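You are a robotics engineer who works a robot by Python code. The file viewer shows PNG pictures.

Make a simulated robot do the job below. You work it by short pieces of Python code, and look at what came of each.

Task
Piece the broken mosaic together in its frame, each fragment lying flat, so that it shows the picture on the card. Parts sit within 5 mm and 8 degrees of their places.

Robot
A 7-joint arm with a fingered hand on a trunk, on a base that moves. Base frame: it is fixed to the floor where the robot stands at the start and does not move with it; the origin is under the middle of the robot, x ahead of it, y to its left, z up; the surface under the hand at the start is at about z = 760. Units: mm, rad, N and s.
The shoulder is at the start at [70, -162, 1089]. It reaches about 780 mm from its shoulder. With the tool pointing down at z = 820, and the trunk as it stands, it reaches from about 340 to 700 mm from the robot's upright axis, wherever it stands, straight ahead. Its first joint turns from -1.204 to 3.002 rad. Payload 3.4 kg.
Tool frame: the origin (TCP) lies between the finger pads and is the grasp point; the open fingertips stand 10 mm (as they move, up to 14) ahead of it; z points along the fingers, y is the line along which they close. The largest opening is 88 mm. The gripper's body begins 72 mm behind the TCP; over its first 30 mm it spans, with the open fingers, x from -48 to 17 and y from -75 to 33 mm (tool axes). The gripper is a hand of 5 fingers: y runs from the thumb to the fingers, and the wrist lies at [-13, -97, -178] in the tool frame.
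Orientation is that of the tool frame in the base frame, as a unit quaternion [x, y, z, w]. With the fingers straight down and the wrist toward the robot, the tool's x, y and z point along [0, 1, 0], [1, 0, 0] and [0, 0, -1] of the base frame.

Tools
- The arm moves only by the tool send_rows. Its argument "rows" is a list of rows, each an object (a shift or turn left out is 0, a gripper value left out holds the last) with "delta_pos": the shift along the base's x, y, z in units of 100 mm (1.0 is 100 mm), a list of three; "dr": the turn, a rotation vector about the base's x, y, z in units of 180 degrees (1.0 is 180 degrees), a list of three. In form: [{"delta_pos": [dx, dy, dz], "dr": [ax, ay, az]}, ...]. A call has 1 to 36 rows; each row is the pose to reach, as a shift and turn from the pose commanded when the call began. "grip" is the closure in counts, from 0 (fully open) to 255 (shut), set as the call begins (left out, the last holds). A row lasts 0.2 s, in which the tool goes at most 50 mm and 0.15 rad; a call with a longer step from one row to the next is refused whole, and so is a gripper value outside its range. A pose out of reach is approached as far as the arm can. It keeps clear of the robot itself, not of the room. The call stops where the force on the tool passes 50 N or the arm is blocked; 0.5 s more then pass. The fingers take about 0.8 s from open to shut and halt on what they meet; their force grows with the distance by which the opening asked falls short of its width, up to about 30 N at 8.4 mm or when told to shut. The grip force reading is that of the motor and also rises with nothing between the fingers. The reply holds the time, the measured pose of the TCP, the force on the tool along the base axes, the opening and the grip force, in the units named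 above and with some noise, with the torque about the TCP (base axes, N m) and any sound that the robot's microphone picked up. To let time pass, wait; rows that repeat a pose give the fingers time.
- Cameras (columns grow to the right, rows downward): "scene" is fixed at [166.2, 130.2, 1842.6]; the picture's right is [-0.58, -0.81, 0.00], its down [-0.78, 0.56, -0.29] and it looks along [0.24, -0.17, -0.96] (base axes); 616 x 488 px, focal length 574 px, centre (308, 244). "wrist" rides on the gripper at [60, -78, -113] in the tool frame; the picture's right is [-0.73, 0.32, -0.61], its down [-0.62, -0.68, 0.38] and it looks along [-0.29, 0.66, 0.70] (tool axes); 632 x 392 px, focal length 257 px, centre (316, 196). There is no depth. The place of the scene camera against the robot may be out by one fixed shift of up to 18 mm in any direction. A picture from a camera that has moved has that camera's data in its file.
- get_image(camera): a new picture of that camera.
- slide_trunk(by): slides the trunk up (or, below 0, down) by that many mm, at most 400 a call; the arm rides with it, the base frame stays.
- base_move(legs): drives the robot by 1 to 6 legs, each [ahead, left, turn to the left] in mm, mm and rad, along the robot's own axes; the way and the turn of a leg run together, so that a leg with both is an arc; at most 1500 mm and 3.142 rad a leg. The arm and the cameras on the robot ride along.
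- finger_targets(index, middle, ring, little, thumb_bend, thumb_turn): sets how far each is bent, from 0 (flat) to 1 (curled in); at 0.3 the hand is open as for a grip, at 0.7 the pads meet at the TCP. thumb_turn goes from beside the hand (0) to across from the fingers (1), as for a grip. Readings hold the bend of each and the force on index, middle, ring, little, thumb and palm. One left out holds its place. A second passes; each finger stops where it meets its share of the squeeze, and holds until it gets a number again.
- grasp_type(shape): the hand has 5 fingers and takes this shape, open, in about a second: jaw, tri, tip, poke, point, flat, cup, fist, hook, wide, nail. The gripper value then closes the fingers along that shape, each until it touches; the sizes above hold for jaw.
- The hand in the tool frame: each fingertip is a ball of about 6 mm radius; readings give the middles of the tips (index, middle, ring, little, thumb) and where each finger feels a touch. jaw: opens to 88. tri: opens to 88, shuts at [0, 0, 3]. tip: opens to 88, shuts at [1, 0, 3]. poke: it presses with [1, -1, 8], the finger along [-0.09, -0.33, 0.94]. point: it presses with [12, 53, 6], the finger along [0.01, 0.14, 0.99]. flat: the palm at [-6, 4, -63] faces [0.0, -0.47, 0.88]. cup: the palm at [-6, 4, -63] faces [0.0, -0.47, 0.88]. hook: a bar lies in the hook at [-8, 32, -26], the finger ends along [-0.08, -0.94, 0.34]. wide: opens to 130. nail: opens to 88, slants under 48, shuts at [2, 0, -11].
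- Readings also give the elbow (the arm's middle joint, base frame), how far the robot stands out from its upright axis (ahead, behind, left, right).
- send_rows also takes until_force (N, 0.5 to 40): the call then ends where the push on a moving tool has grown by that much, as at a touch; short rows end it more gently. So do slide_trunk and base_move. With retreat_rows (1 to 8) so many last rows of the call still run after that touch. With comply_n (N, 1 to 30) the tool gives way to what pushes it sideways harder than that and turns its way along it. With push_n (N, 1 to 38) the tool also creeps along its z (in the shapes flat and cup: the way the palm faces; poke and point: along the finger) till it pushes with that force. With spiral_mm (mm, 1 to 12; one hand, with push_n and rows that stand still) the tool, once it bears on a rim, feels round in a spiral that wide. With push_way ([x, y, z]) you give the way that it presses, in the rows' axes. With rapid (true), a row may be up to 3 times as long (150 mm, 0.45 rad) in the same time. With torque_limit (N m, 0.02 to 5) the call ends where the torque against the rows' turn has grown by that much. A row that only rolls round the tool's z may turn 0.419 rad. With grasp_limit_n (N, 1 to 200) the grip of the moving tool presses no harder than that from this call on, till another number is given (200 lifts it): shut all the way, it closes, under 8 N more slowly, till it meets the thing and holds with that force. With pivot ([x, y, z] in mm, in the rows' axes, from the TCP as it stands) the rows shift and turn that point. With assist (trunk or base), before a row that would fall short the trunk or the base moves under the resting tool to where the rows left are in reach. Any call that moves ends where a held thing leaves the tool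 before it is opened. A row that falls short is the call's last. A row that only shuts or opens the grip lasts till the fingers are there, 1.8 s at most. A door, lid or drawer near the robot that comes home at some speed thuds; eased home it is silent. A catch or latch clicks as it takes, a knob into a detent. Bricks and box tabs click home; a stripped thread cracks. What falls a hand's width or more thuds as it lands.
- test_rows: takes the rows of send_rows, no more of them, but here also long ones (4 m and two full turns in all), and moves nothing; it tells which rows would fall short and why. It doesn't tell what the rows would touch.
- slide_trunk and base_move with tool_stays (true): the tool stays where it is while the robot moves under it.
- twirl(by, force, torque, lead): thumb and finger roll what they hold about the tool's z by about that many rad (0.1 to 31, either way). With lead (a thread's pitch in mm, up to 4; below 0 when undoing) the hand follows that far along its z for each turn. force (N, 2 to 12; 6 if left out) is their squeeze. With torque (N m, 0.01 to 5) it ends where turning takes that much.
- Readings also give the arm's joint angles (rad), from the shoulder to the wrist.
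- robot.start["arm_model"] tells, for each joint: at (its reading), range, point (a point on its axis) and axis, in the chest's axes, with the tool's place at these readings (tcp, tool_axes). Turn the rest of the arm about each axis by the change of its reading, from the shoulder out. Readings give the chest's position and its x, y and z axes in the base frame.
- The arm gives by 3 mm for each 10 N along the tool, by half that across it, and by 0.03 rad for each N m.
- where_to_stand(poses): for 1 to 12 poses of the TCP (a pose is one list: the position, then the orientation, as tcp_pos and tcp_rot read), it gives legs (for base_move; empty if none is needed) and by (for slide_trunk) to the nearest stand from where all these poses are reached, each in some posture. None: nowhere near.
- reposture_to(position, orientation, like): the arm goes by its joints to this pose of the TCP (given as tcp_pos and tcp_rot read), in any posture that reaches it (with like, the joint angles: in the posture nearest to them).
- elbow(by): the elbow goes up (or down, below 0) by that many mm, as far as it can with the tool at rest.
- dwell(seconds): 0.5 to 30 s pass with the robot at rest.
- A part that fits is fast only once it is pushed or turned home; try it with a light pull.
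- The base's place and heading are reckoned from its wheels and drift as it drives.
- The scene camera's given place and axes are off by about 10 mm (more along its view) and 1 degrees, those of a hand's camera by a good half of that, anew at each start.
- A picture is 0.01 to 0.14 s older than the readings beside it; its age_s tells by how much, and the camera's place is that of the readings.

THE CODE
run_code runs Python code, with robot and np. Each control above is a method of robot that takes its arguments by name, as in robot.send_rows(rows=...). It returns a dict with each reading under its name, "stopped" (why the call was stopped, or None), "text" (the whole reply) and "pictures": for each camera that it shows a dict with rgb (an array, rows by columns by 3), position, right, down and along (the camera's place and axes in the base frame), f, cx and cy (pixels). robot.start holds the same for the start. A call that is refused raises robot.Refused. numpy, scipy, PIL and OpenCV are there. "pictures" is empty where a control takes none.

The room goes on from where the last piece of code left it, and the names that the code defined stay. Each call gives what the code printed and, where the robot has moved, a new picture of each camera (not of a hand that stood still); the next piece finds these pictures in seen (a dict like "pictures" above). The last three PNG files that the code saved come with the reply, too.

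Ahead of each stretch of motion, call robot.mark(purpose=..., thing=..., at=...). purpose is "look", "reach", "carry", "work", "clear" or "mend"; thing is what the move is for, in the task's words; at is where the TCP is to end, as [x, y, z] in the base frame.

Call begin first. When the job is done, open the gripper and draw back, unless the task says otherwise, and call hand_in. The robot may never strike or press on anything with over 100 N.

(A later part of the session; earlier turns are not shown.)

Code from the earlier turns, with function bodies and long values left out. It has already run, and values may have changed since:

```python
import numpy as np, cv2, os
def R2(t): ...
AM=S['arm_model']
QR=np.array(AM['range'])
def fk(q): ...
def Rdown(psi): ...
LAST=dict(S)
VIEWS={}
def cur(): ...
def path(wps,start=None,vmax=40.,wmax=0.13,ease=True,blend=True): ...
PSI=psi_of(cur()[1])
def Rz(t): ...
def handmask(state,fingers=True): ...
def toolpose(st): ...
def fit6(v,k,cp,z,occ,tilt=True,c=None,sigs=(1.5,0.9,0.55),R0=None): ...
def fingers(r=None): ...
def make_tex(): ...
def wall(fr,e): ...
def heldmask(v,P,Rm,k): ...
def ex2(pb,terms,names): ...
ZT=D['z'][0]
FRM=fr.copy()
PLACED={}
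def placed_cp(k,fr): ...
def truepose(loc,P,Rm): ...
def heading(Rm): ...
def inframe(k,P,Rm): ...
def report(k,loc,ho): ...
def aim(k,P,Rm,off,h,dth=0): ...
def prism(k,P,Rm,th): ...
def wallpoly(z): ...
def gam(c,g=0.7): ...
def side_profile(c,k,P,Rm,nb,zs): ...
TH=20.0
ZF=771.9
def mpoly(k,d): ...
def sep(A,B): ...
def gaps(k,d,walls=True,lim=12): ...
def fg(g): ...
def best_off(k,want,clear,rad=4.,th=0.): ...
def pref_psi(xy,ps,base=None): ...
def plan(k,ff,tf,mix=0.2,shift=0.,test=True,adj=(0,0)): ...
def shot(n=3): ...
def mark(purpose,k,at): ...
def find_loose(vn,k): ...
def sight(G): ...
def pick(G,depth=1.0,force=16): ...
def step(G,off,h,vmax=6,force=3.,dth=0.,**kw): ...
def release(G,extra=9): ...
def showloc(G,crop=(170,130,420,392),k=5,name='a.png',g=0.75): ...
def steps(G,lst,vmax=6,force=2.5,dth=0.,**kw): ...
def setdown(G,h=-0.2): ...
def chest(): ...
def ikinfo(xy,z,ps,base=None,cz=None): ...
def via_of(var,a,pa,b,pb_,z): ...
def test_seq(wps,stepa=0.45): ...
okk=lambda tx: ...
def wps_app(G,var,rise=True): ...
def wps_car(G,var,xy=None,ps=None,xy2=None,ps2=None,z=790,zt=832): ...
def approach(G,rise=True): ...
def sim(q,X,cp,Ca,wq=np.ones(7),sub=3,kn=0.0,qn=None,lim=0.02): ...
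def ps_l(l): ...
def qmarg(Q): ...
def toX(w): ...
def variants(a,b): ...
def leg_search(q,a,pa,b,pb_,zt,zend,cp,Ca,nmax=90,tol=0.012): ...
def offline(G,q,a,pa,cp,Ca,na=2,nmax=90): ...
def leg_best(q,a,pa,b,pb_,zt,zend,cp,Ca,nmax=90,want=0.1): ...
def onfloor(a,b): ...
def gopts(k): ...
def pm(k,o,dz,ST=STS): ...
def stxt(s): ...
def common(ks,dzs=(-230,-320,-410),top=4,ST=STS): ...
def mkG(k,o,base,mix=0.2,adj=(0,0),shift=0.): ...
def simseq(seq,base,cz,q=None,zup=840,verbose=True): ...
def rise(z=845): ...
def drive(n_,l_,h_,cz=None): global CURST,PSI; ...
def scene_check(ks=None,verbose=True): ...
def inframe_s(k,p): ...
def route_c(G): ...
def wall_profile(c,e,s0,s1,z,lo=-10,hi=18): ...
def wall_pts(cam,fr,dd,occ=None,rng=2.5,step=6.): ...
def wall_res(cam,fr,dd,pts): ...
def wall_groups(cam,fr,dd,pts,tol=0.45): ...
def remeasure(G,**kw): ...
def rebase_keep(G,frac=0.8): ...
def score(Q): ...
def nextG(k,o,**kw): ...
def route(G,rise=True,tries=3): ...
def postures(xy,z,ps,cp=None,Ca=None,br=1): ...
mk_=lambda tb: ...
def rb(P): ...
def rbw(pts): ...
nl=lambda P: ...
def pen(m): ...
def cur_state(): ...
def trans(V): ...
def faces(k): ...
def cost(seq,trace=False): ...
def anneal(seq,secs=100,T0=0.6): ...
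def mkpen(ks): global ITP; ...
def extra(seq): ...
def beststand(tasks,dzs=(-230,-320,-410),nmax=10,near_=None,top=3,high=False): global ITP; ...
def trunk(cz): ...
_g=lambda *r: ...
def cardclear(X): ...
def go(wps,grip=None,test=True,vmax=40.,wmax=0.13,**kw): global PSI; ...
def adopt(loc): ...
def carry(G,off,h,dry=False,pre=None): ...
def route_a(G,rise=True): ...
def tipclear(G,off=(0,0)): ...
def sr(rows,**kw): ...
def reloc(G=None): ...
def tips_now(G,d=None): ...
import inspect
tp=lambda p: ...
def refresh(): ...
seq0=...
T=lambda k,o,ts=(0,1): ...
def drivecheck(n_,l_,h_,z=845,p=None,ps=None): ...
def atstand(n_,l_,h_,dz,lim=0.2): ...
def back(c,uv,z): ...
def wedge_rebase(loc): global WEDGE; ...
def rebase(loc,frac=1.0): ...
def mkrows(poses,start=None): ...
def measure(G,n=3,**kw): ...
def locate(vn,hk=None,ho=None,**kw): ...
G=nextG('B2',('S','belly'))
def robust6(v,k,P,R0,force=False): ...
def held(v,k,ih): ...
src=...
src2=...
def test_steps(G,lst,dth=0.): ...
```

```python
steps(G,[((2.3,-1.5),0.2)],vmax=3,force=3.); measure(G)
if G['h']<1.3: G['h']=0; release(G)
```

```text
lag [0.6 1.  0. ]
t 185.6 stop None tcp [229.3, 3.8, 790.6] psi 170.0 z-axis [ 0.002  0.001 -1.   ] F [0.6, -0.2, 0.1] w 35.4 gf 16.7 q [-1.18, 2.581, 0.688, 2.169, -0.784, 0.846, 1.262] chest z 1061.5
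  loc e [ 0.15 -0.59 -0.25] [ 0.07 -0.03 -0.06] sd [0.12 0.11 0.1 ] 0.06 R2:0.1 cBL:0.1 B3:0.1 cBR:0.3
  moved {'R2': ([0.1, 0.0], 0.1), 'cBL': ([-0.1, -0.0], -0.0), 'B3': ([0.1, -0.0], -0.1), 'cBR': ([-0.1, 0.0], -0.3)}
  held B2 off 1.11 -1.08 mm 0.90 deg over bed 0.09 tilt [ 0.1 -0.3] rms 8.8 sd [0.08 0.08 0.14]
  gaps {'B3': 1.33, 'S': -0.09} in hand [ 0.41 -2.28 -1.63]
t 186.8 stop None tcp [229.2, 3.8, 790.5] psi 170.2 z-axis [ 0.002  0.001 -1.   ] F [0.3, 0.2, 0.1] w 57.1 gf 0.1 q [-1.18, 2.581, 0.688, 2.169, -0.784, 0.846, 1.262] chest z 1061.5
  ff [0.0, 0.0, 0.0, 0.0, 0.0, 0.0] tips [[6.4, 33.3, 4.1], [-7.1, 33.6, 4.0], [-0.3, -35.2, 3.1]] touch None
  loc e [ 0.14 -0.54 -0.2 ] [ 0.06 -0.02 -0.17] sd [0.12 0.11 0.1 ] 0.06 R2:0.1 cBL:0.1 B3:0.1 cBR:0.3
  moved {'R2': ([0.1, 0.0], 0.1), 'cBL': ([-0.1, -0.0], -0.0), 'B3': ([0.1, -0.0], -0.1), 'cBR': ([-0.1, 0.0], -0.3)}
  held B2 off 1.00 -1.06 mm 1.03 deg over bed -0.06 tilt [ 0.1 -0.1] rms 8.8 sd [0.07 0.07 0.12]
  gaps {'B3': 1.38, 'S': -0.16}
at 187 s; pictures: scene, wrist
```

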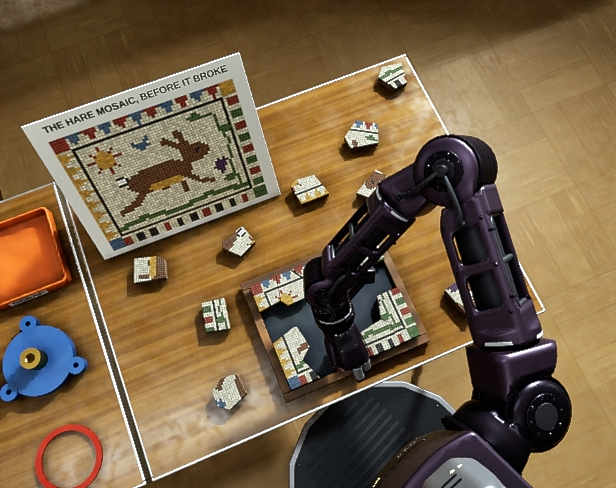

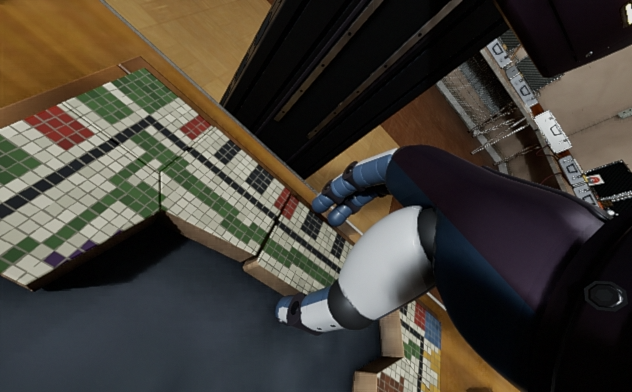

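```python
rebase(G['loc'],1.0)
refresh()
rest=[x for x in seq0 if x[0] not in PLACED]
for rep in range(3):
    c,sq=anneal(rest,40); print(c); cost(sq,True)
```

```text
frame now [308.5 -13.8] -100.9
17.16530570741791
('T3', ('N', 'head')) pick (n -75 l 50 h 10) -320 0.39 | place (n -125 l 350 h 20) -320 0.47
('L1', ('tail', 'W')) pick (n -125 l 350 h 20) -320 0.49 | place (n -275 l 550 h 30) -410 0.17
('B1', ('haunch', 'S')) pick (n 25 l 50 h 10) -320 0.38 | place (n -125 l 550 h 0) -320 0.42
('R1', ('E', 'head')) pick (n -125 l 550 h 0) -320 0.3 | place same 0.27
('bird', ('T2', 'belly')) pick (n -125 l 550 h 0) -320 0.48 | place same 0.61
('belly', ('haunch', 'paw')) pick (n -125 l 550 h 0) -320 0.44 | place (n -125 l 300 h 10) -320 0.45
('head', ('bird', 'R1')) pick (n -125 l 300 h 10) -320 0.41 | place same 0.35
('paw', ('B3', 'head')) pick (n -125 l 300 h 10) -320 0.35 | place (n 25 l 50 h -10) -320 0.3
('tail', ('haunch', 'T1')) pick (n 25 l 50 h -10) -320 0.35 | place same 0.31
('haunch', ('tail', 'B1')) pick (n 25 l 50 h -10) -320 0.36 | place (n -325 l 50 h -10) -320 0.38
17.16530570741791
('T3', ('N', 'head')) pick (n -75 l 50 h 10) -320 0.39 | place (n -125 l 350 h 20) -320 0.47
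('L1', ('tail', 'W')) pick (n -125 l 350 h 20) -320 0.49 | place (n -275 l 550 h 30) -410 0.17
('B1', ('haunch', 'S')) pick (n 25 l 50 h 10) -320 0.38 | place (n -125 l 550 h 0) -320 0.42
('R1', ('E', 'head')) pick (n -125 l 550 h 0) -320 0.3 | place same 0.27
('bird', ('T2', 'belly')) pick (n -125 l 550 h 0) -320 0.48 | place same 0.61
('belly', ('haunch', 'paw')) pick (n -125 l 550 h 0) -320 0.44 | place (n -125 l 300 h 10) -320 0.45
('head', ('bird', 'R1')) pick (n -125 l 300 h 10) -320 0.41 | place same 0.35
('paw', ('B3', 'head')) pick (n -125 l 300 h 10) -320 0.35 | place (n 25 l 50 h -10) -320 0.3
('tail', ('haunch', 'T1')) pick (n 25 l 50 h -10) -320 0.35 | place same 0.31
('haunch', ('tail', 'B1')) pick (n 25 l 50 h -10) -320 0.36 | place (n -325 l 50 h -10) -320 0.38
17.16530570741791
('T3', ('N', 'head')) pick (n -75 l 50 h 10) -320 0.39 | place (n -125 l 350 h 20) -320 0.47
('L1', ('tail', 'W')) pick (n -125 l 350 h 20) -320 0.49 | place (n -275 l 550 h 30) -410 0.17
('B1', ('haunch', 'S')) pick (n 25 l 50 h 10) -320 0.38 | place (n -125 l 550 h 0) -320 0.42
('R1', ('E', 'head')) pick (n -125 l 550 h 0) -320 0.3 | place same 0.27
('bird', ('T2', 'belly')) pick (n -125 l 550 h 0) -320 0.48 | place same 0.61
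('belly', ('haunch', 'paw')) pick (n -125 l 550 h 0) -320 0.44 | place (n -125 l 300 h 10) -320 0.45
('head', ('bird', 'R1')) pick (n -125 l 300 h 10) -320 0.41 | place same 0.35
('paw', ('B3', 'head')) pick (n -125 l 300 h 10) -320 0.35 | place (n 25 l 50 h -10) -320 0.3
('tail', ('haunch', 'T1')) pick (n 25 l 50 h -10) -320 0.35 | place same 0.31
('haunch', ('tail', 'B1')) pick (n 25 l 50 h -10) -320 0.36 | place (n -325 l 50 h -10) -320 0.38
at 187 s; pictures: none, as the robot has not moved
```

```python
Gn=nextG('T3',('N','head'))
print(QR)
cp,Ca=chest(); q0=np.array(LAST['joint angles'])
p,R=cur()
for va in (None,(40,0.5,0,0),(0,0.5,-80,-150)):
    w=wps_app(Gn,va,True); X=path(w,wmax=0.145,vmax=45); print(va,len(X),cardclear(X),robot.test_rows(rows=mkrows([(x[:3],Rdown(x[3])) for x in X]))['text'][:400])
for x in postures(Gn['xy'],870,Gn['ps']): print(x[0],x[1].round(2),round(x[2],2),x[3].round())
```

```text
T3 ('N', 'head') w 54.7 off 0.0 mg 7.9 pick [ 579. -268.] -38 place [372. -70.] -7 clear [(41.1, 'head'), (83.5, 'B1')]
[[-1.15192  2.96706]
 [-0.40143  2.56563]
 [-2.56563  2.56563]
 [ 0.03491  2.51327]
 [-2.86234  2.86234]
 [-1.41372  1.41372]
 [-3.00197  3.00197]]
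None 28 81.66628585272213 every row is in reach
fingertips at the last pose, as now bent (base frame): [[609.0, -283.0, 801.0], [600.0, -294.0, 801.0], [562.0, -281.0, 853.0], [554.0, -287.0, 858.0], [551.0, -246.0, 802.0]]
(40, 0.5, 0, 0) 28 81.66628585272213 every row is in reach
fingertips at the last pose, as now bent (base frame): [[609.0, -283.0, 801.0], [600.0, -294.0, 801.0], [562.0, -281.0, 853.0], [554.0, -287.0, 858.0], [551.0, -246.0, 802.0]]
(0, 0.5, -80, -150) 28 81.68597682984014 every row is in reach
fingertips at the last pose, as now bent (base frame): [[609.0, -283.0, 801.0], [600.0, -294.0, 801.0], [562.0, -281.0, 853.0], [554.0, -287.0, 858.0], [551.0, -246.0, 802.0]]
at 187 s; pictures: scene, wrist
```

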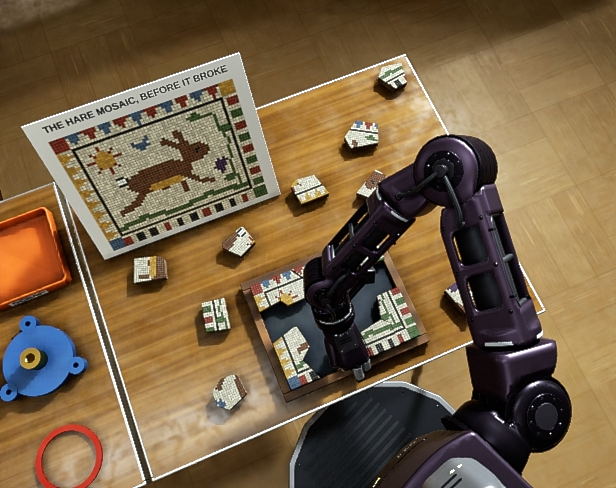

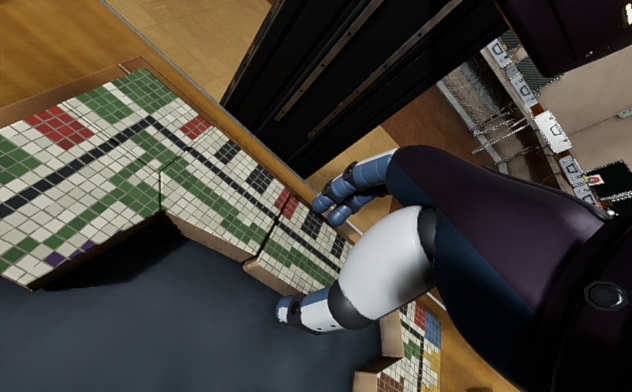

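```python
import types,dis
print(type(AM), AM.keys() if isinstance(AM,dict) else AM[0])
am=robot.start['arm_model']; print(am if not isinstance(am,dict) else {k:(v if k!='joints' else v[0]) for k,v in am.items()})
used={}
def gl(code):
    s={i.argval for i in dis.get_instructions(code) if i.opname=='LOAD_GLOBAL'}
    for c_ in code.co_consts:
        if isinstance(c_,types.CodeType): s|=gl(c_)
    return s
for n_,f_ in list(globals().items()):
    if isinstance(f_,types.FunctionType) and f_.__globals__ is globals():
        for g_ in gl(f_.__code__):
            if g_ in ('S','I','D','T','b','c','v','m','q0','X','w','p','R','cp','Ca','s','a','k','o','r','im','dr','tp','P','f','ko','pc','off','loc','G','p_','lo','tx','src','sq','rest','x','vc','va','cl','name','tasks','back'): used.setdefault(g_,[]).append(n_)
print(used)
```

```text
<class 'dict'> dict_keys(['at', 'range', 'point', 'axis', 'slides', 'tcp', 'tool_axes'])
{'at': [2.28307, 0.93585, -1.79664, 2.21936, 1.49837, -1.41058, 1.28474], 'range': [[-1.15192, 2.96706], [-0.40143, 2.56563], [-2.56563, 2.56563], [0.03491, 2.51327], [-2.86234, 2.86234], [-1.41372, 1.41372], [-3.00197, 3.00197]], 'point': [[69.5, -93.2, 0.2], [69.5, -159.8, 0.3], [111.1, -234.3, 36.4], [229.2, -391.8, 130.4], [278.8, -321.0, 148.3], [335.4, -152.8, 155.0], [368.5, -152.9, 111.1]], 'axis': [[0.0, -1.0, 0.0018], [0.654, -0.0013, -0.7565], [0.4487, -0.8044, 0.3893], [-0.501, 0.1343, 0.855], [0.3187, 0.9471, 0.038], [0.7663, -0.2811, 0.5778], [0.6016, -0.0019, -0.7988]], 'slides': [False, False, False, False, False, False, False], 'tcp': [432.2, -140.7, -22.8], 'tool_axes': [[0.0002, 1.0, -0.0022], [1.0, -0.0002, -0.0003], [-0.0003, -0.0022, -1.0]]}
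{'q0': ['fk', 'yawrange', 'ikall'], 'D': ['scene_check'], 'b': ['rb', 'rbw'], 'S': ['tp']}
at 187 s; pictures: none, as the robot has not moved
```

```python
q0=np.array(AM['at'])
cp,Ca=chest(); print(Ca@fk(np.array(LAST['joint angles']))[0]+cp, LAST['tcp_pos'])
for x in postures(Gn['xy'],806,Gn['ps']): print(x[0],x[1].round(2),round(x[2],2),x[3].round())
# simulate
w=wps_app(Gn,(30,0.5,0,0),True); X=path(w,wmax=0.145,vmax=45)
Qs,wr=sim(LAST['joint angles'],X,cp,Ca); print(wr,Qs[::8].round(2))
```

```text
[229.70589266   4.58221842 790.74169239] [229.2, 3.8, 790.5]
-160 [-1.05  2.54  0.07  1.37  1.49 -0.49  1.73] 0.03 [ 303. -224. 1163.]
-150 [-1.07  2.44  0.22  1.37  1.39 -0.61  1.7 ] 0.08 [ 295. -247. 1152.]
-140 [-1.11  2.34  0.39  1.37  1.29 -0.72  1.66] 0.04 [ 287. -268. 1136.]
-130 [ 1.96  0.89 -2.55  1.37  1.2  -0.84  1.6 ] 0.01 [ 280. -286. 1117.]
-120 [ 1.85  0.97 -2.32  1.37  1.11 -0.94  1.54] 0.24 [ 272. -301. 1095.]
-110 [ 1.69  1.03 -2.05  1.37  1.02 -1.05  1.47] 0.37 [ 265. -311. 1071.]
-100 [ 1.5   1.06 -1.75  1.37  0.93 -1.15  1.4 ] 0.27 [ 259. -317. 1045.]
-90 [ 1.29  1.06 -1.42  1.37  0.83 -1.24  1.32] 0.18 [ 255. -318. 1018.]
-80 [ 1.1   1.03 -1.11  1.37  0.73 -1.32  1.23] 0.09 [ 251. -314.  991.]
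-70 [ 0.94  0.97 -0.84  1.37  0.62 -1.4   1.13] 0.02 [ 249. -306.  965.]
0.016916427008543646 [[-1.18  2.58  0.69  2.17 -0.78  0.85  1.26]
 [-0.98  2.29  0.59  2.14 -0.66  0.86  1.42]
 [-0.8   2.1   0.4   2.06 -0.65  0.75  1.69]
 [-0.58  2.05  0.16  2.   -0.67  0.53  2.06]
 [-0.55  2.22 -0.06  1.95 -0.57  0.17  2.42]
 [-0.7   2.5  -0.18  1.84 -0.26 -0.11  2.76]
 [-0.88  2.52 -0.03  1.58  1.27 -0.35  1.75]]
at 187 s; pictures: none, as the robot has not moved
```

```python
def showpost(k,o,t,n_,l_,h_,czs=(1010,1100,1190),brs=(1,)):
    base=np.r_[onfloor(n_,l_),np.radians(h_)]; G_=mkG(k,o,base); xy,ps=(G_['xy2'],G_['ps2']) if t else (G_['xy'],G_['ps'])
    print(k,o,'place' if t else 'pick',(n_,l_,h_),'psi %.0f'%np.degrees(ps))
    for cz in czs:
        for br in brs:
            P_=postures(xy,792 if t else 779,ps,np.r_[base[:2],cz],Rz(base[2]),br)
            for nm,L_ in (('normal',[x for x in P_ if x[1][0]>0.3]),('flipped',[x for x in P_ if x[1][0]<=0.3])):
                if L_: x=max(L_,key=lambda x:x[2]); print('   cz',cz,'br',br,nm,'sw %d..%d best %d'%(L_[0][0],L_[-1][0],x[0]),x[1].round(2),'mg %.2f'%x[2],'elbow z %.0f'%x[3][2])
showpost('T3',('N','head'),0,-71,28,11)
showpost('T3',('N','head'),1,-125,350,20)
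showpost('L1',('tail','W'),0,-125,350,20)
showpost('L1',('tail','W'),1,-125,550,20)
showpost('L1',('tail','W'),1,-275,550,30)
showpost('R1',('E','head'),0,-125,550,0)
showpost('R1',('E','head'),1,-125,550,0)
```

```text
T3 ('N', 'head') pick (-71, 28, 11) psi -38
   cz 1010 br 1 normal sw -120..-80 best -110 [ 1.77  1.02 -2.09  1.38  1.07 -1.07  1.44] mg 0.34 elbow z 1034
   cz 1010 br 1 flipped sw -160..-130 best -150 [-1.01  2.45  0.2   1.38  1.46 -0.62  1.63] mg 0.11 elbow z 1116
   cz 1100 br 1 normal sw -130..20 best -110 [ 1.45  0.97 -1.92  1.26  0.92 -0.96  1.52] mg 0.45 elbow z 1067
   cz 1190 br 1 normal sw -140..20 best -120 [ 1.27  0.82 -2.    1.    0.91 -0.74  1.62] mg 0.44 elbow z 1112
T3 ('N', 'head') place (-125, 350, 20) psi -7
   cz 1010 br 1 normal sw -150..-70 best -120 [ 1.02  2.19 -1.55  1.93  1.49 -0.43  0.36] mg 0.38 elbow z 1093
   cz 1010 br 1 flipped sw -170..-60 best -160 [ 0.15  2.27 -1.31  1.93 -1.62 -0.18 -2.49] mg 0.30 elbow z 1187
   cz 1100 br 1 normal sw -150..-80 best -140 [ 0.75  2.   -1.68  1.84  0.37 -0.13  1.52] mg 0.57 elbow z 1173
   cz 1100 br 1 flipped sw -170..-40 best -70 [-0.87  0.77  1.02  1.84  1.07 -1.02  0.05] mg 0.28 elbow z 957
   cz 1190 br 1 normal sw -150..-110 best -150 [ 0.81  1.75 -1.94  1.64 -0.76 -0.23  2.67] mg 0.33 elbow z 1203
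   cz 1190 br 1 flipped sw -160..-20 best -60 [-0.61  0.61  0.85  1.64  0.94 -0.95 -0.17] mg 0.46 elbow z 983
L1 ('tail', 'W') pick (-125, 350, 20) psi -16
   cz 1010 br 1 normal sw -110..-100 best -110 [ 0.47  1.67 -0.82  1.22  1.61 -0.64  0.28] mg 0.71 elbow z 1028
   cz 1010 br 1 flipped sw -170..-30 best -130 [-0.19  1.82 -0.48  1.22  1.96 -0.43  0.2 ] mg 0.71 elbow z 1069
   cz 1100 br 1 normal sw -120..20 best -120 [ 1.24  1.52 -1.83  1.08  1.69 -0.41  0.25] mg 0.54 elbow z 1080
   cz 1100 br 1 flipped sw -170..-20 best -110 [ 0.13  1.48 -0.57  1.08  1.53 -0.51  0.26] mg 0.54 elbow z 1061
   cz 1190 br 1 normal sw -160..20 best -140 [ 0.99  1.27 -1.95  0.77  2.59 -0.21 -0.43] mg 0.22 elbow z 1118
   cz 1190 br 1 flipped sw -100..-30 best -100 [ 0.28  1.2  -0.62  0.77  1.55 -0.46 -0.02] mg 0.22 elbow z 1076
L1 ('tail', 'W') place (-125, 550, 20) psi -106
   cz 1010 br 1 normal sw -140..-130 best -140 [ 0.35  2.15 -1.14  1.99  1.3  -1.16  2.41] mg 0.26 elbow z 1154
   cz 1010 br 1 flipped sw -170..-150 best -150 [ 0.14  2.21 -1.08  1.99  1.36 -1.    2.45] mg 0.35 elbow z 1176
   cz 1100 br 1 normal sw -140..-120 best -140 [ 0.38  1.91 -1.28  1.9   1.1  -1.13  2.56] mg 0.28 elbow z 1176
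   cz 1100 br 1 flipped sw -170..-150 best -150 [ 0.04  1.96 -1.08  1.9   1.15 -1.    2.64] mg 0.36 elbow z 1196
   cz 1190 br 1 normal sw -140..20 best -140 [ 0.72  1.67 -1.71  1.7   0.95 -1.1   2.65] mg 0.32 elbow z 1189
   cz 1190 br 1 flipped sw -170..-110 best -150 [-0.32  1.71 -0.81  1.7   1.01 -0.98  2.74] mg 0.27 elbow z 1206
L1 ('tail', 'W') place (-275, 550, 30) psi -106
   cz 1010 br 1 normal sw -130..-120 best -130 [ 0.39  1.89 -1.06  1.3   1.42 -1.27  2.01] mg 0.14 elbow z 1083
   cz 1010 br 1 flipped sw -170..-140 best -160 [-0.24  2.05 -0.91  1.3   1.83 -0.93  1.99] mg 0.48 elbow z 1127
   cz 1100 br 1 normal sw -130..-110 best -130 [ 0.63  1.69 -1.37  1.19  1.3  -1.18  2.09] mg 0.23 elbow z 1112
   cz 1100 br 1 flipped sw -170..-140 best -160 [-0.55  1.86 -0.66  1.19  1.71 -0.87  2.11] mg 0.55 elbow z 1151
   cz 1190 br 1 normal sw -150..20 best -140 [ 0.64  1.46 -1.59  0.93  1.38 -0.99  2.11] mg 0.37 elbow z 1141
   cz 1190 br 1 flipped sw -130..0 best -130 [ 0.08  1.44 -0.87  0.93  1.24 -1.07  2.09] mg 0.34 elbow z 1129
R1 ('E', 'head') pick (-125, 550, 0) psi 69
   cz 1010 br 1 normal sw -100..-80 best -100 [ 1.64  1.42 -1.85  1.43  2.26 -1.19 -1.4 ] mg 0.23 elbow z 1008
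   cz 1010 br 1 flipped sw -170..-110 best -120 [-0.82  1.88  0.34  1.43  2.61 -1.03 -1.61] mg 0.26 elbow z 1062
   cz 1100 br 1 normal sw -120..-80 best -110 [ 1.31  1.33 -1.77  1.31  2.36 -1.02 -1.6 ] mg 0.40 elbow z 1069
   cz 1100 br 1 flipped sw -170..-160 best -160 [-1.12  2.21 -0.02  1.31 -2.84 -0.88 -2.28] mg 0.02 elbow z 1155
   cz 1190 br 1 normal sw -130..-70 best -110 [ 0.87  1.16 -1.43  1.06  2.36 -0.99 -1.78] mg 0.43 elbow z 1098
R1 ('E', 'head') place (-125, 550, 0) psi -101
   cz 1010 br 1 normal sw -100..-100 best -100 [ 0.99  1.61 -1.18  1.26  1.   -1.33  1.54] mg 0.09 elbow z 1013
   cz 1010 br 1 flipped sw -170..-110 best -150 [-0.48  2.03 -0.47  1.26  1.61 -0.81  1.7 ] mg 0.53 elbow z 1111
   cz 1100 br 1 normal sw -120..20 best -110 [ 0.59  1.5  -1.02  1.14  0.99 -1.12  1.66] mg 0.30 elbow z 1071
   cz 1100 br 1 flipped sw -170..-70 best -140 [-0.93  1.82  0.05  1.14  1.34 -0.84  1.81] mg 0.22 elbow z 1124
   cz 1190 br 1 normal sw -150..20 best -140 [ 1.2   1.28 -2.15  0.87  1.28 -0.75  1.81] mg 0.31 elbow z 1135
   cz 1190 br 1 flipped sw -90..-30 best -90 [ 0.23  1.17 -0.42  0.87  0.67 -1.07  1.53] mg 0.31 elbow z 1070
at 187 s; pictures: none, as the robot has not moved
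```

```python
G=Gn; G['va']=(25,0.5,0,0)
X=path(wps_app(G,G['va'],True),wmax=0.145,vmax=45); X=np.vstack([X,np.r_[G['xy'],778,G['ps']]])
tx=robot.test_rows(rows=mkrows([(x[:3],Rdown(x[3])) for x in X]))['text']; print(tx[:200])
if okk(tx): approach(G); print(LAST['elbow'])
```

```text
every row is in reach
fingertips at the last pose, as now bent (base frame): [[609.0, -283.0, 773.0], [600.0, -294.0, 773.0], [562.0, -281.0, 825.0], [554.0, -287.0, 830.0], [551.0, -246.0, 774.0]]
   lag [-0.5  0.4 -2.1]
t 192.9 stop None tcp [578.3, -267.5, 803.9] psi -38.3 z-axis [-0.007  0.001 -1.   ] F [0.5, -0.7, 0.3] w 56.8 gf 0.0 q [-1.07, 2.494, 0.141, 1.361, 1.45, -0.546, 1.712] chest z 1061.9
  seen T3 [ 571.8 -266.7  780.9] -132.5 deg expected [ 576.8 -266.3] -132.5 rms 11.0 con 55.8
[297.8, -234.8, 1155.6]
at 193 s; pictures: scene, wrist
```

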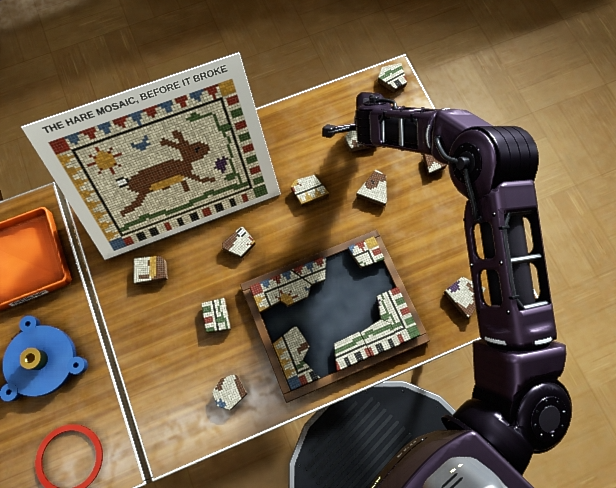

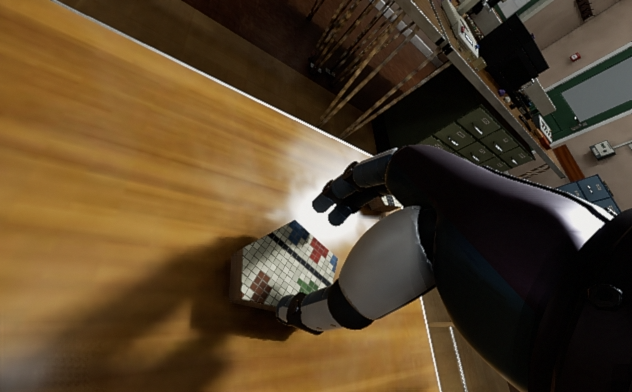

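```python
pick(G)
tipclear(G,(0,1.3)); print(best_off('T3',(0,1.3),2.5))
beststand([('T3',('N','head'),1),('L1',('tail','W'),0)],high=True,top=3)
beststand([('T3',('N','head'),1),('L1',('tail','W'),0),('L1',('tail','W'),1)],high=True,top=3)
```

```text
lag [ 1.8 -0.8  1. ]
t 194.5 stop None tcp [575.6, -269.1, 780.9] psi -38.4 z-axis [-0.001 -0.003 -1.   ] F [0.1, -0.5, -0.2] w 69.0 gf 0.0 q [-1.134, 2.421, 0.255, 1.37, 1.293, -0.609, 1.78] chest z 1059.8
t 195.9 stop None tcp [575.5, -269.0, 780.8] psi -38.4 z-axis [ 0.001 -0.002 -1.   ] F [-0.1, 0.1, 0.2] w 49.6 gf 16.1 q [-1.134, 2.421, 0.253, 1.37, 1.293, -0.609, 1.782] chest z 1059.8
  ff [5.5, 6.4, 0.0, 0.0, 11.6, 0.0] tips [[6.6, 30.8, 2.5], [-7.0, 28.4, 3.7], [0.0, -31.4, 3.3]] touch [[7.2, 27.1, 2.7], [-7.5, 25.6, 2.8], None, None, [0.5, -27.8, 2.3]]
  in hand [ 0.88 -2.47  0.96] tilt [-0.1 -0.4] turned -1.1 rms 10.7 con 47.9
  tips to laid fragments {'index': (4.5, 'T2'), 'middle': (17.4, 'cTR'), 'thumb': (30.5, 'cTR')}
(array([-0.5, -2.7]), np.float64(2.1933459025775486))
-230 (n -190 l 150 h 10) [0.43 0.5 ]
-230 (n -190 l 175 h 10) [0.46 0.47]
-230 (n -215 l 100 h 20) [0.49 0.45]
-320 (n -165 l 150 h 10) [0.46 0.59]
-320 (n -165 l 125 h 10) [0.42 0.56]
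-320 (n -165 l 175 h 10) [0.48 0.56]
-410 (n -115 l 150 h 10) [0.48 0.67]
-410 (n -115 l 175 h 10) [0.51 0.69]
-410 (n -90 l 175 h 10) [0.44 0.69]
-230 (n -240 l 100 h 50) [0.37 0.42 0.18]
-230 (n -240 l 200 h 40) [0.42 0.22 0.18]
-230 (n -190 l 325 h 30) [0.39 0.22 0.17]
-320 (n -90 l 125 h 60) [0.19 0.45 0.2 ]
-320 (n -90 l 150 h 50) [0.19 0.58 0.21]
-320 (n -115 l 150 h 50) [0.26 0.63 0.18]
-410 (n -115 l 75 h 70) [0.23 0.42 0.14]
-410 (n -65 l 50 h 30) [0.13 0.5  0.12]
-410 (n -65 l 0 h 50) [0.13 0.53 0.13]
at 196 s; pictures: scene, wrist
```

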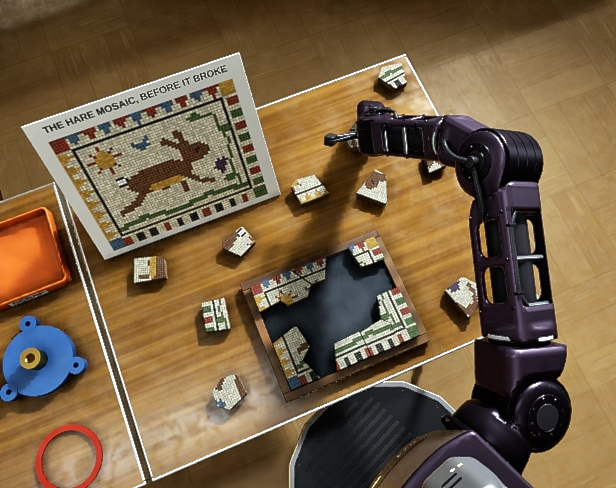

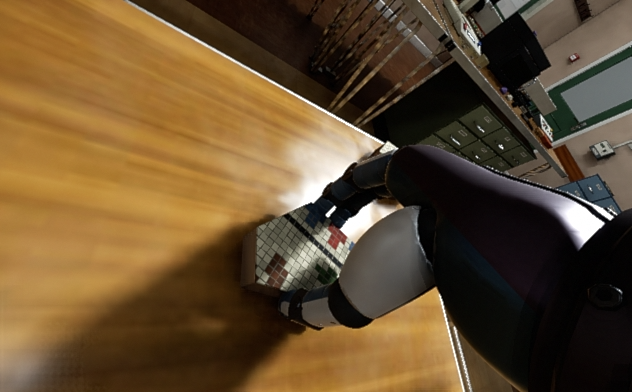

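```python
def relpose(xy,ps,n_,l_,h_):
    """where the hand must be now, so that it rides to (xy,ps) at that stand"""
    b_=np.array(LAST['robot x, y, heading']); nb=np.r_[onfloor(n_,l_),np.radians(h_)]
    return b_[:2]+R2(b_[2]-nb[2])@(np.asarray(xy)[:2]-nb[:2]), ps+b_[2]-nb[2]
def mgq(Q): return np.minimum(Q-QR[:,0],QR[:,1]-Q).min(-1)
cp,Ca=chest(); p,R=cur()
for st in ((-165,175,10),(-140,250,10),(-140,250,20),(-125,350,20),(-175,300,20),(-200,250,25)):
    xy,ps=relpose(G['xy2'],G['ps2'],*st)
    X=path([((p[0],p[1],835),PSI),((*xy,840),ps)],wmax=0.145,vmax=45)
    Qs,wr=sim(LAST['joint angles'],np.vstack([X,np.r_[xy,792,ps]]),cp,Ca)
    print(st,xy.round(),round(np.degrees(ps)),round(wr,3),Qs[-1].round(2),'mg %.2f'%mgq(Qs[-1]))
    showpost('T3',('N','head'),1,*st,czs=(1060,)); showpost('L1',('tail','W'),0,*st,czs=(1060,))
```

```text
(-165, 175, 10) [ 438. -222.] -5 0.002 [-0.66  2.    0.04  2.08  0.63 -0.66  1.68] mg 0.43
T3 ('N', 'head') place (-165, 175, 10) psi -7
   cz 1060 br 1 normal sw -100..-100 best -100 [ 1.21  1.48 -1.53  2.08  0.77 -0.97  1.18] mg 0.43 elbow z 1043
   cz 1060 br 1 flipped sw -170..-60 best -130 [-0.67  2.    0.04  2.08  0.63 -0.65  1.68] mg 0.43 elbow z 1146
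L1 ('tail', 'W') pick (-165, 175, 10) psi -16
   cz 1060 br 1 normal sw -130..20 best -100 [ 1.4   1.03 -1.67  1.2   1.08 -0.81  0.87] mg 0.60 elbow z 1026
(-140, 250, 10) [ 398. -291.] -5 0.002 [-0.09  1.9  -0.57  2.09  0.63 -0.52  1.48] mg 0.43
T3 ('N', 'head') place (-140, 250, 10) psi -7
   cz 1060 br 1 normal sw -110..-100 best -110 [ 0.84  1.72 -1.27  2.08  0.83 -0.73  1.08] mg 0.43 elbow z 1080
   cz 1060 br 1 flipped sw -170..-60 best -140 [-0.29  2.03 -0.5   2.08  0.42 -0.43  1.8 ] mg 0.43 elbow z 1173
L1 ('tail', 'W') pick (-140, 250, 10) psi -16
   cz 1060 br 1 normal sw -120..-10 best -100 [ 1.32  1.22 -1.6   1.27  1.14 -0.76  0.73] mg 0.65 elbow z 1027
   cz 1060 br 1 flipped sw -160..-140 best -160 [-1.09  2.34  0.    1.27  1.88 -0.11  0.83] mg 0.07 elbow z 1136
(-140, 250, 20) [ 333. -366.] -15 0.002 [ 0.36  2.02 -1.17  2.11  0.45 -0.41  1.67] mg 0.40
T3 ('N', 'head') place (-140, 250, 20) psi -7
   cz 1060 br 1 normal sw -130..-80 best -130 [ 0.59  1.98 -1.3   2.11  0.61 -0.47  1.43] mg 0.41 elbow z 1146
   cz 1060 br 1 flipped sw -160..-60 best -150 [ 0.02  2.1  -1.    2.11  0.03 -0.36  2.21] mg 0.41 elbow z 1196
L1 ('tail', 'W') pick (-140, 250, 20) psi -16
   cz 1060 br 1 normal sw -110..-20 best -100 [ 0.74  1.46 -1.01  1.35  1.13 -0.75  0.72] mg 0.66 elbow z 1029
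   cz 1060 br 1 flipped sw -170..-40 best -90 [ 0.29  1.38 -0.42  1.35  1.05 -0.86  0.64] mg 0.56 elbow z 1002
(-125, 350, 20) [ 283. -453.] -15 0.002 [ 0.58  2.1  -1.51  1.9   0.55 -0.08  1.42] mg 0.47
T3 ('N', 'head') place (-125, 350, 20) psi -7
   cz 1060 br 1 normal sw -150..-70 best -140 [ 0.65  2.09 -1.54  1.89  0.87 -0.11  1.08] mg 0.47 elbow z 1164
   cz 1060 br 1 flipped sw -170..-50 best -170 [-0.09  2.16 -1.26  1.89 -1.27 -0.36 -2.78] mg 0.22 elbow z 1209
L1 ('tail', 'W') pick (-125, 350, 20) psi -16
   cz 1060 br 1 normal sw -110..0 best -110 [ 2.04  1.59 -2.44  1.16  1.55 -0.57  0.29] mg 0.13 elbow z 1047
   cz 1060 br 1 flipped sw -170..-20 best -130 [-0.49  1.73 -0.22  1.16  1.89 -0.37  0.22] mg 0.63 elbow z 1086
(-175, 300, 20) [ 347. -425.] -15 0.002 [ 0.32  2.   -1.17  1.86  0.73 -0.21  1.37] mg 0.57
T3 ('N', 'head') place (-175, 300, 20) psi -7
   cz 1060 br 1 normal sw -140..-80 best -120 [ 0.98  1.94 -1.54  1.86  1.1  -0.45  0.79] mg 0.63 elbow z 1108
   cz 1060 br 1 flipped sw -170..-50 best -150 [ 0.05  2.05 -1.05  1.86 -0.   -0.14  2.2 ] mg 0.51 elbow z 1183
L1 ('tail', 'W') pick (-175, 300, 20) psi -16
   cz 1060 br 1 normal sw -120..20 best -110 [ 1.39  1.38 -1.79  0.97  1.58 -0.6   0.31] mg 0.41 elbow z 1039
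   cz 1060 br 1 flipped sw -170..-140 best -150 [-1.1   2.    0.09  0.97  2.53 -0.29 -0.07] mg 0.05 elbow z 1094
(-200, 250, 25) [ 350. -425.] -20 0.002 [ 0.31  1.99 -1.14  1.88  0.68 -0.29  1.49] mg 0.57
T3 ('N', 'head') place (-200, 250, 25) psi -7
   cz 1060 br 1 normal sw -130..-80 best -120 [ 0.95  1.93 -1.52  1.88  0.99 -0.5   0.98] mg 0.63 elbow z 1109
   cz 1060 br 1 flipped sw -160..-50 best -140 [ 0.28  1.99 -1.13  1.88  0.66 -0.28  1.53] mg 0.57 elbow z 1164
L1 ('tail', 'W') pick (-200, 250, 25) psi -16
   cz 1060 br 1 normal sw -120..20 best -110 [ 1.38  1.37 -1.77  0.94  1.53 -0.62  0.41] mg 0.38 elbow z 1038
   cz 1060 br 1 flipped sw -160..-150 best -160 [-1.12  2.06 -0.05  0.94  2.82 -0.26 -0.15] mg 0.03 elbow z 1098
at 196 s; pictures: none, as the robot has not moved
```

```python
def ride(G,st,z=840,held_=True,xy=None,ps=None,via=None):
    xy_,ps_=(G['xy2'],G['ps2']) if held_ else (G['xy'],G['ps'])
    if xy is not None: xy_,ps_=xy,ps
    xr,pr=relpose(xy_,ps_,*st); p,R=cur()
    w=([((p[0],p[1],z-6),PSI)] if p[2]<z-15 else [])+via_of(via,p,PSI,xr,pr,z)+[((*xr,z),pr)]
    X=drivecheck(*st,z=z,p=xr,ps=pr); assert cardclear(X)>35
    mark('carry' if held_ else 'reach',G['k'],(*xy_,ZF+TH-1 if held_ else ZT-1))
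    go(w,wmax=0.145,vmax=45)
    if held_:
        fingers(); assert LAST['finger forces'][4]>8
    drive(*st)
ride(G,(-140,270,20)); fingers()
loc=reloc(G)
```

```text
card 146 legs 378 max n -71 hand ends [372. -70.] -7
   lag [-3.8  1.4  0.7]
t 198.3 stop None tcp [322.0, -382.8, 840.7] psi -15.5 z-axis [ 0.001  0.008 -1.   ] F [-0.7, 0.4, -1.4] w 48.0 gf 15.9 q [0.307, 2.197, -1.136, 2.122, 0.557, -0.255, 1.637] chest z 1061.7
  ff [7.0, 7.8, 0.0, 0.0, 14.3, 0.1] tips [[7.4, 30.7, 4.2], [-7.0, 27.9, 3.6], [0.0, -32.1, 2.3]] touch [[7.2, 27.2, 3.9], [-7.2, 24.8, 3.4], None, None, [1.1, -27.9, 2.6]]
t 200.5 stop None tcp [364.1, -66.7, 840.1] psi -7.1 z-axis [-0.001  0.007 -1.   ] F [-0.7, -0.7, -1.0] w 45.3 gf 15.7 q [0.305, 2.199, -1.138, 2.124, 0.559, -0.255, 1.637] chest z 1062.0
  base [-77.9, 297.4, 0.341] (n -142 l 273 h 20)
  ff [6.8, 7.9, 0.0, 0.0, 14.2, 0.0] tips [[7.5, 30.2, 3.1], [-7.0, 27.9, 3.6], [-1.5, -31.5, 2.3]] touch [[6.9, 27.6, 3.0], [-6.6, 25.5, 2.4], None, None, [-0.1, -28.0, 3.0]]
  in hand [ 0.8  -3.35 -0.1 ] rms 10.4
  loc e [ 3.65 -4.07  0.66] [-0.18  0.1   0.  ] sd [0.2  0.15 0.12] 0.08 cTL:0.4 T1:0.4 T2:1.5 L1:0.7 tail:0.2 wall9(4):0.6
  moved {'cTL': ([-0.3, 0.5], -0.1), 'T1': ([-0.2, 0.6], -0.2), 'T2': ([0.4, -1.4], -0.2), 'L1': ([0.5, -0.2], -0.1), 'tail': ([-0.3, -0.1], -0.3)}
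  frame now [304.8  -9.7] -100.9
at 200 s; pictures: scene, wrist
```

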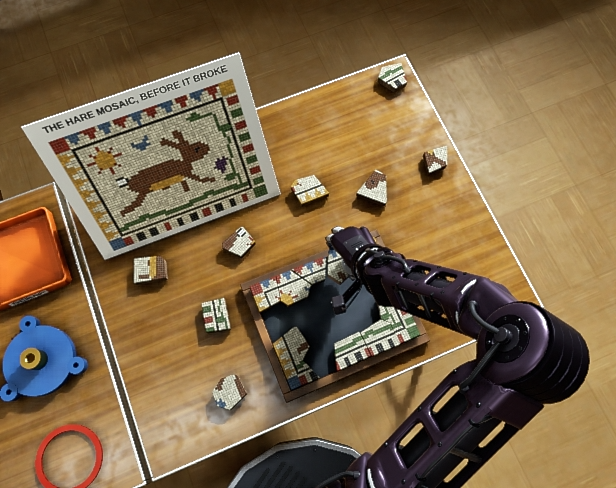

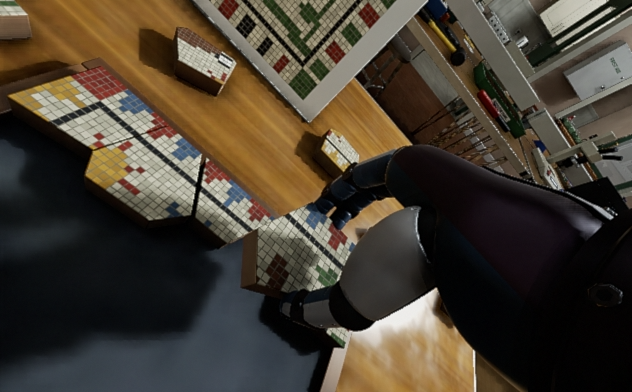

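```python
def adopt_placed(loc,ks):
    for k_ in ks:
        if k_ in loc['obs']:
            dd=loc['pb'][k_]; PLACED[k_]=PLACED[k_]+np.r_[R2(-FRM[2])@dd[:2],dd[2]]; print('  ',k_,'now',PLACED[k_][:2].round(2),np.degrees(PLACED[k_][2]).round(2))
vn=shot(3); ho=held(VIEWS[vn],'T3',G['ih']); loc=locate(vn,'T3',ho,free=('T2',)); adopt_placed(loc,['T2'])
for d_ in ((0,1.3),(0.5,1.3),(0,-2),(-0.5,-3.5),(0,-3.5),(0,-5)): print(d_,fg(gaps('T3',np.r_[d_,0],lim=7)))
G['d']=np.zeros(3); tips_now(G,np.array([0.5,1.3])); tips_now(G,np.array([0.,-4]))
```

```text
loc e [ 0.46 -0.73  0.35] [-0.03  0.07  0.13] sd [0.24 0.18 0.13] 0.09 cTL:0.4 T1:0.1 T2:0.6 L1:0.9 tail:0.2 wall9(3):0.0
  moved {'cTL': ([-0.1, 0.0], 0.0), 'T1': ([-0.0, 0.0], -0.1), 'T2': ([0.8, -2.0], -0.1), 'L1': ([0.6, -0.2], -0.0), 'tail': ([-0.0, -0.3], -0.2)}
   T2 now [0.88 1.35] -0.68
(0, 1.3) {'T2': -0.22, 'cTR': 1.12, 'N': 0.25}
(0.5, 1.3) {'T2': 0.24, 'cTR': 0.63, 'N': 0.25}
(0, -2) {'T2': 1.14, 'cTR': 1.67, 'N': 3.55}
(-0.5, -3.5) {'T2': 1.31, 'cTR': 2.41, 'N': 5.05}
(0, -3.5) {'T2': 1.76, 'cTR': 1.92, 'N': 5.05}
(0, -5) {'T2': 2.38, 'cTR': 2.16, 'N': 6.55}
  tips {'index': (3.1, 'T2'), 'middle': (16.8, 'cTR'), 'thumb': (27.0, 'cTR')}
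  tips {'index': (1.7, 'T2'), 'middle': (16.3, 'T2'), 'thumb': (30.1, 'cTR')}
at 200 s; pictures: none, as the robot has not moved
```

```python
PLACED['cTR']=np.array([0.8,1.35,-0.0016])
P_,Rm_,d_=report('T3',loc,ho); G.update(P=P_,Rm=Rm_,d=d_,h=P_[2]-TH-ZF)
mark('carry','T3',(*G['xy2'],ZF+TH-1))
print(test_steps(G,[((0.4,-4.5),24),((0.4,-4.5),3),((0.4,1.3),0)])[:100])
tg,a_=aim('T3',G['P'],G['Rm'],(0.4,-4.5),24,0.)
go([(tg,a_)],vmax=20,test=False); measure(G); showloc(G,(0,0,520,392),2)
```

```text
held T3 off 1.63 -4.39 mm -1.45 deg over bed 48.65 tilt [1.4 0.5] rms 10.6 sd [0.11 0.1  0.18]
every row is in reach
fingertips at the last pose, as now bent (base frame): [[401.0, -63.0, 789.0],
   lag [1.6 0.5 1.1]
t 201.4 stop None tcp [365.8, -64.9, 816.5] psi -5.6 z-axis [ 0.     0.003 -1.   ] F [0.3, 0.1, -0.7] w 45.4 gf 16.0 q [0.361, 2.114, -1.19, 2.103, 0.492, -0.298, 1.623] chest z 1062.0
  loc e [ 0.43 -1.02 -0.84] [-0.03  0.06  0.06] sd [0.19 0.14 0.18] 0.08 cTL:0.3 T1:0.3 T2:0.2 L1:0.8 tail:0.1
  moved {'cTL': ([-0.1, 0.0], 0.0), 'T1': ([0.0, 0.0], -0.1), 'T2': ([-0.0, -0.0], -0.0), 'L1': ([0.5, -0.0], -0.0), 'tail': ([-0.0, -0.3], -0.2)}
  held T3 off -0.78 -3.21 mm -1.39 deg over bed 23.78 tilt [1.4 0.3] rms 9.9 sd [0.11 0.09 0.18]
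  gaps {'T2': 0.9, 'cTR': 2.68, 'N': 4.35} in hand [ 1.5  -3.43 -0.01]
at 201 s; pictures: scene, wrist, a.png
```

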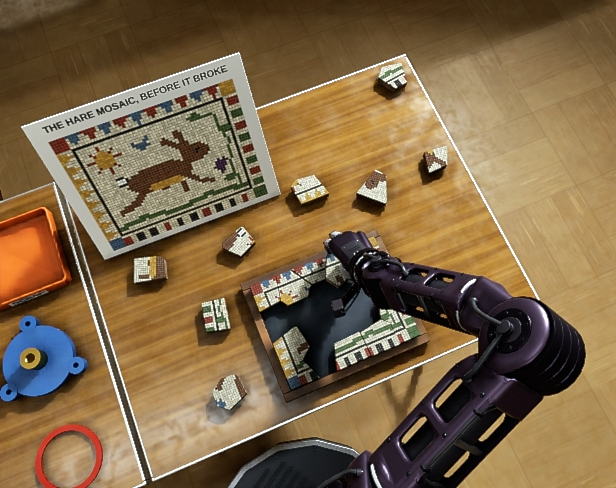

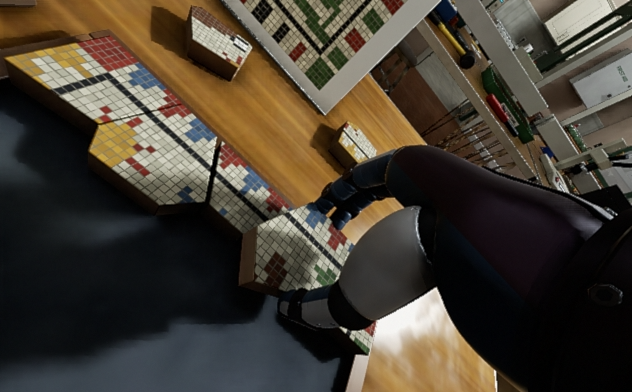

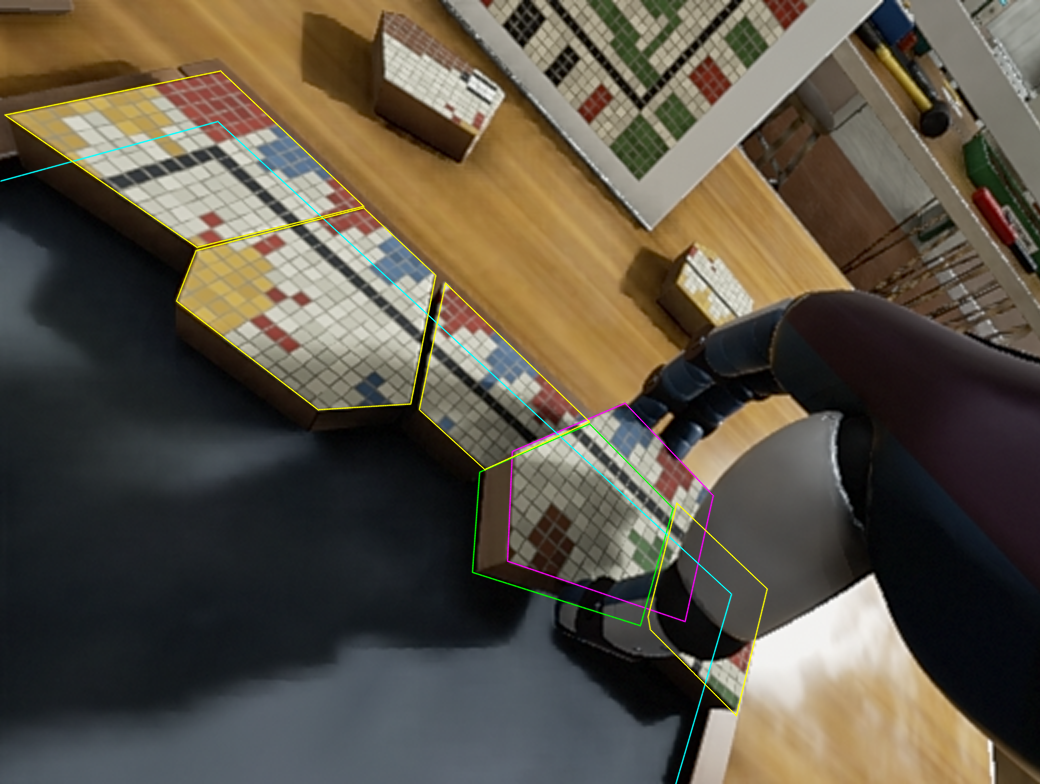

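```python
steps(G,[((0.3,-4.8),22),((0.2,-4.5),12)],vmax=5); measure(G); tips_now(G); fingers()
```

```text
lag [ 0.5 -0.6 -0. ]
t 202.6 stop None tcp [364.9, -66.2, 804.7] psi -4.5 z-axis [-0.003 -0.006 -1.   ] F [0.3, 0.4, -1.4] w 45.3 gf 15.8 q [0.387, 2.079, -1.229, 2.087, 0.454, -0.3, 1.613] chest z 1062.0
  loc e [-0.75 -1.01 -1.59] [0.03 0.15 0.17] sd [0.19 0.13 0.18] 0.08 cTL:0.1 T1:0.3 T2:0.3 L1:0.7 tail:0.2
  moved {'cTL': ([-0.1, 0.0], 0.1), 'T1': ([0.0, 0.1], -0.1), 'T2': ([-0.1, 0.0], -0.0), 'L1': ([0.7, -0.2], 0.0), 'tail': ([-0.1, -0.4], -0.1)}
  held T3 off 1.34 -5.01 mm 0.53 deg over bed 11.30 tilt [0.8 0.6] rms 9.7 sd [0.11 0.1  0.18]
  gaps {'T2': 3.43, 'cTR': 1.28} in hand [ 1.12 -3.46 -0.07]
  tips {'index': (2.8, 'T2'), 'middle': (16.9, 'cTR'), 'thumb': (31.0, 'cTR')}
  ff [6.6, 8.1, 0.1, 0.0, 14.2, 0.1] tips [[7.5, 30.2, 3.1], [-7.0, 27.9, 3.6], [0.1, -32.5, 2.6]] touch [[7.4, 27.5, 3.2], [-7.2, 24.3, 3.2], None, None, [0.6, -28.7, 2.9]]
at 203 s; pictures: scene, wrist
```

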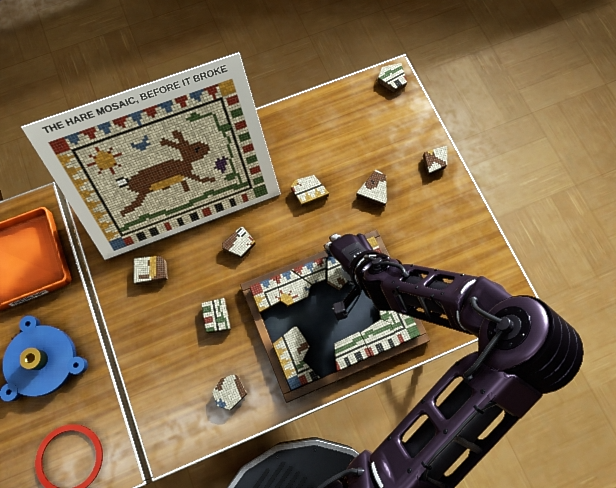

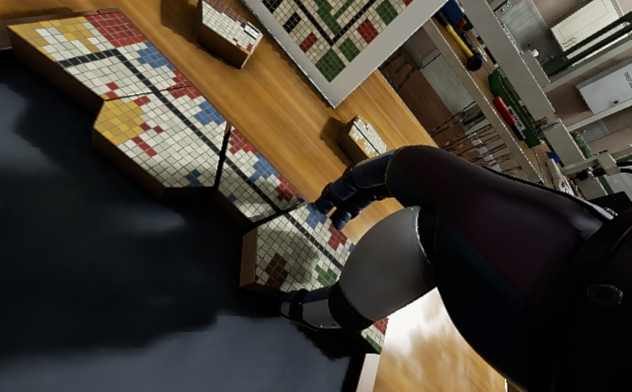

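```python
steps(G,[((0.8,-2.0),3.5),((0.6,1.2),2.5)],vmax=4); measure(G)
```

```text
lag [-1.2 -0.6 -1.3]
t 203.8 stop None tcp [369.9, -67.3, 794.6] psi -4.9 z-axis [-0.001  0.004 -1.   ] F [-0.5, -0.3, -0.4] w 45.3 gf 16.1 q [0.4, 2.044, -1.237, 2.058, 0.449, -0.302, 1.616] chest z 1062.0
  loc e [-0.56 -1.02  0.23] [0.06 0.01 0.03] sd [0.13 0.12 0.13] 0.06 cTL:0.3 T1:0.3 T2:0.2 cTR:0.3 L1:1.0 tail:0.2
  moved {'cTL': ([-0.1, 0.1], -0.0), 'T1': ([-0.0, 0.1], -0.1), 'T2': ([-0.2, 0.0], -0.0), 'cTR': ([0.2, -0.0], 0.0), 'L1': ([0.5, -0.5], -0.0), 'tail': ([0.1, -0.5], -0.2)}
  held T3 off 1.42 0.31 mm -0.01 deg over bed 3.01 tilt [1.4 0.5] rms 9.6 sd [0.11 0.09 0.18]
  gaps {'T2': 1.48, 'cTR': 0.44, 'N': 1.24} in hand [ 1.12 -3.46 -0.07]
at 204 s; pictures: scene, wrist
```

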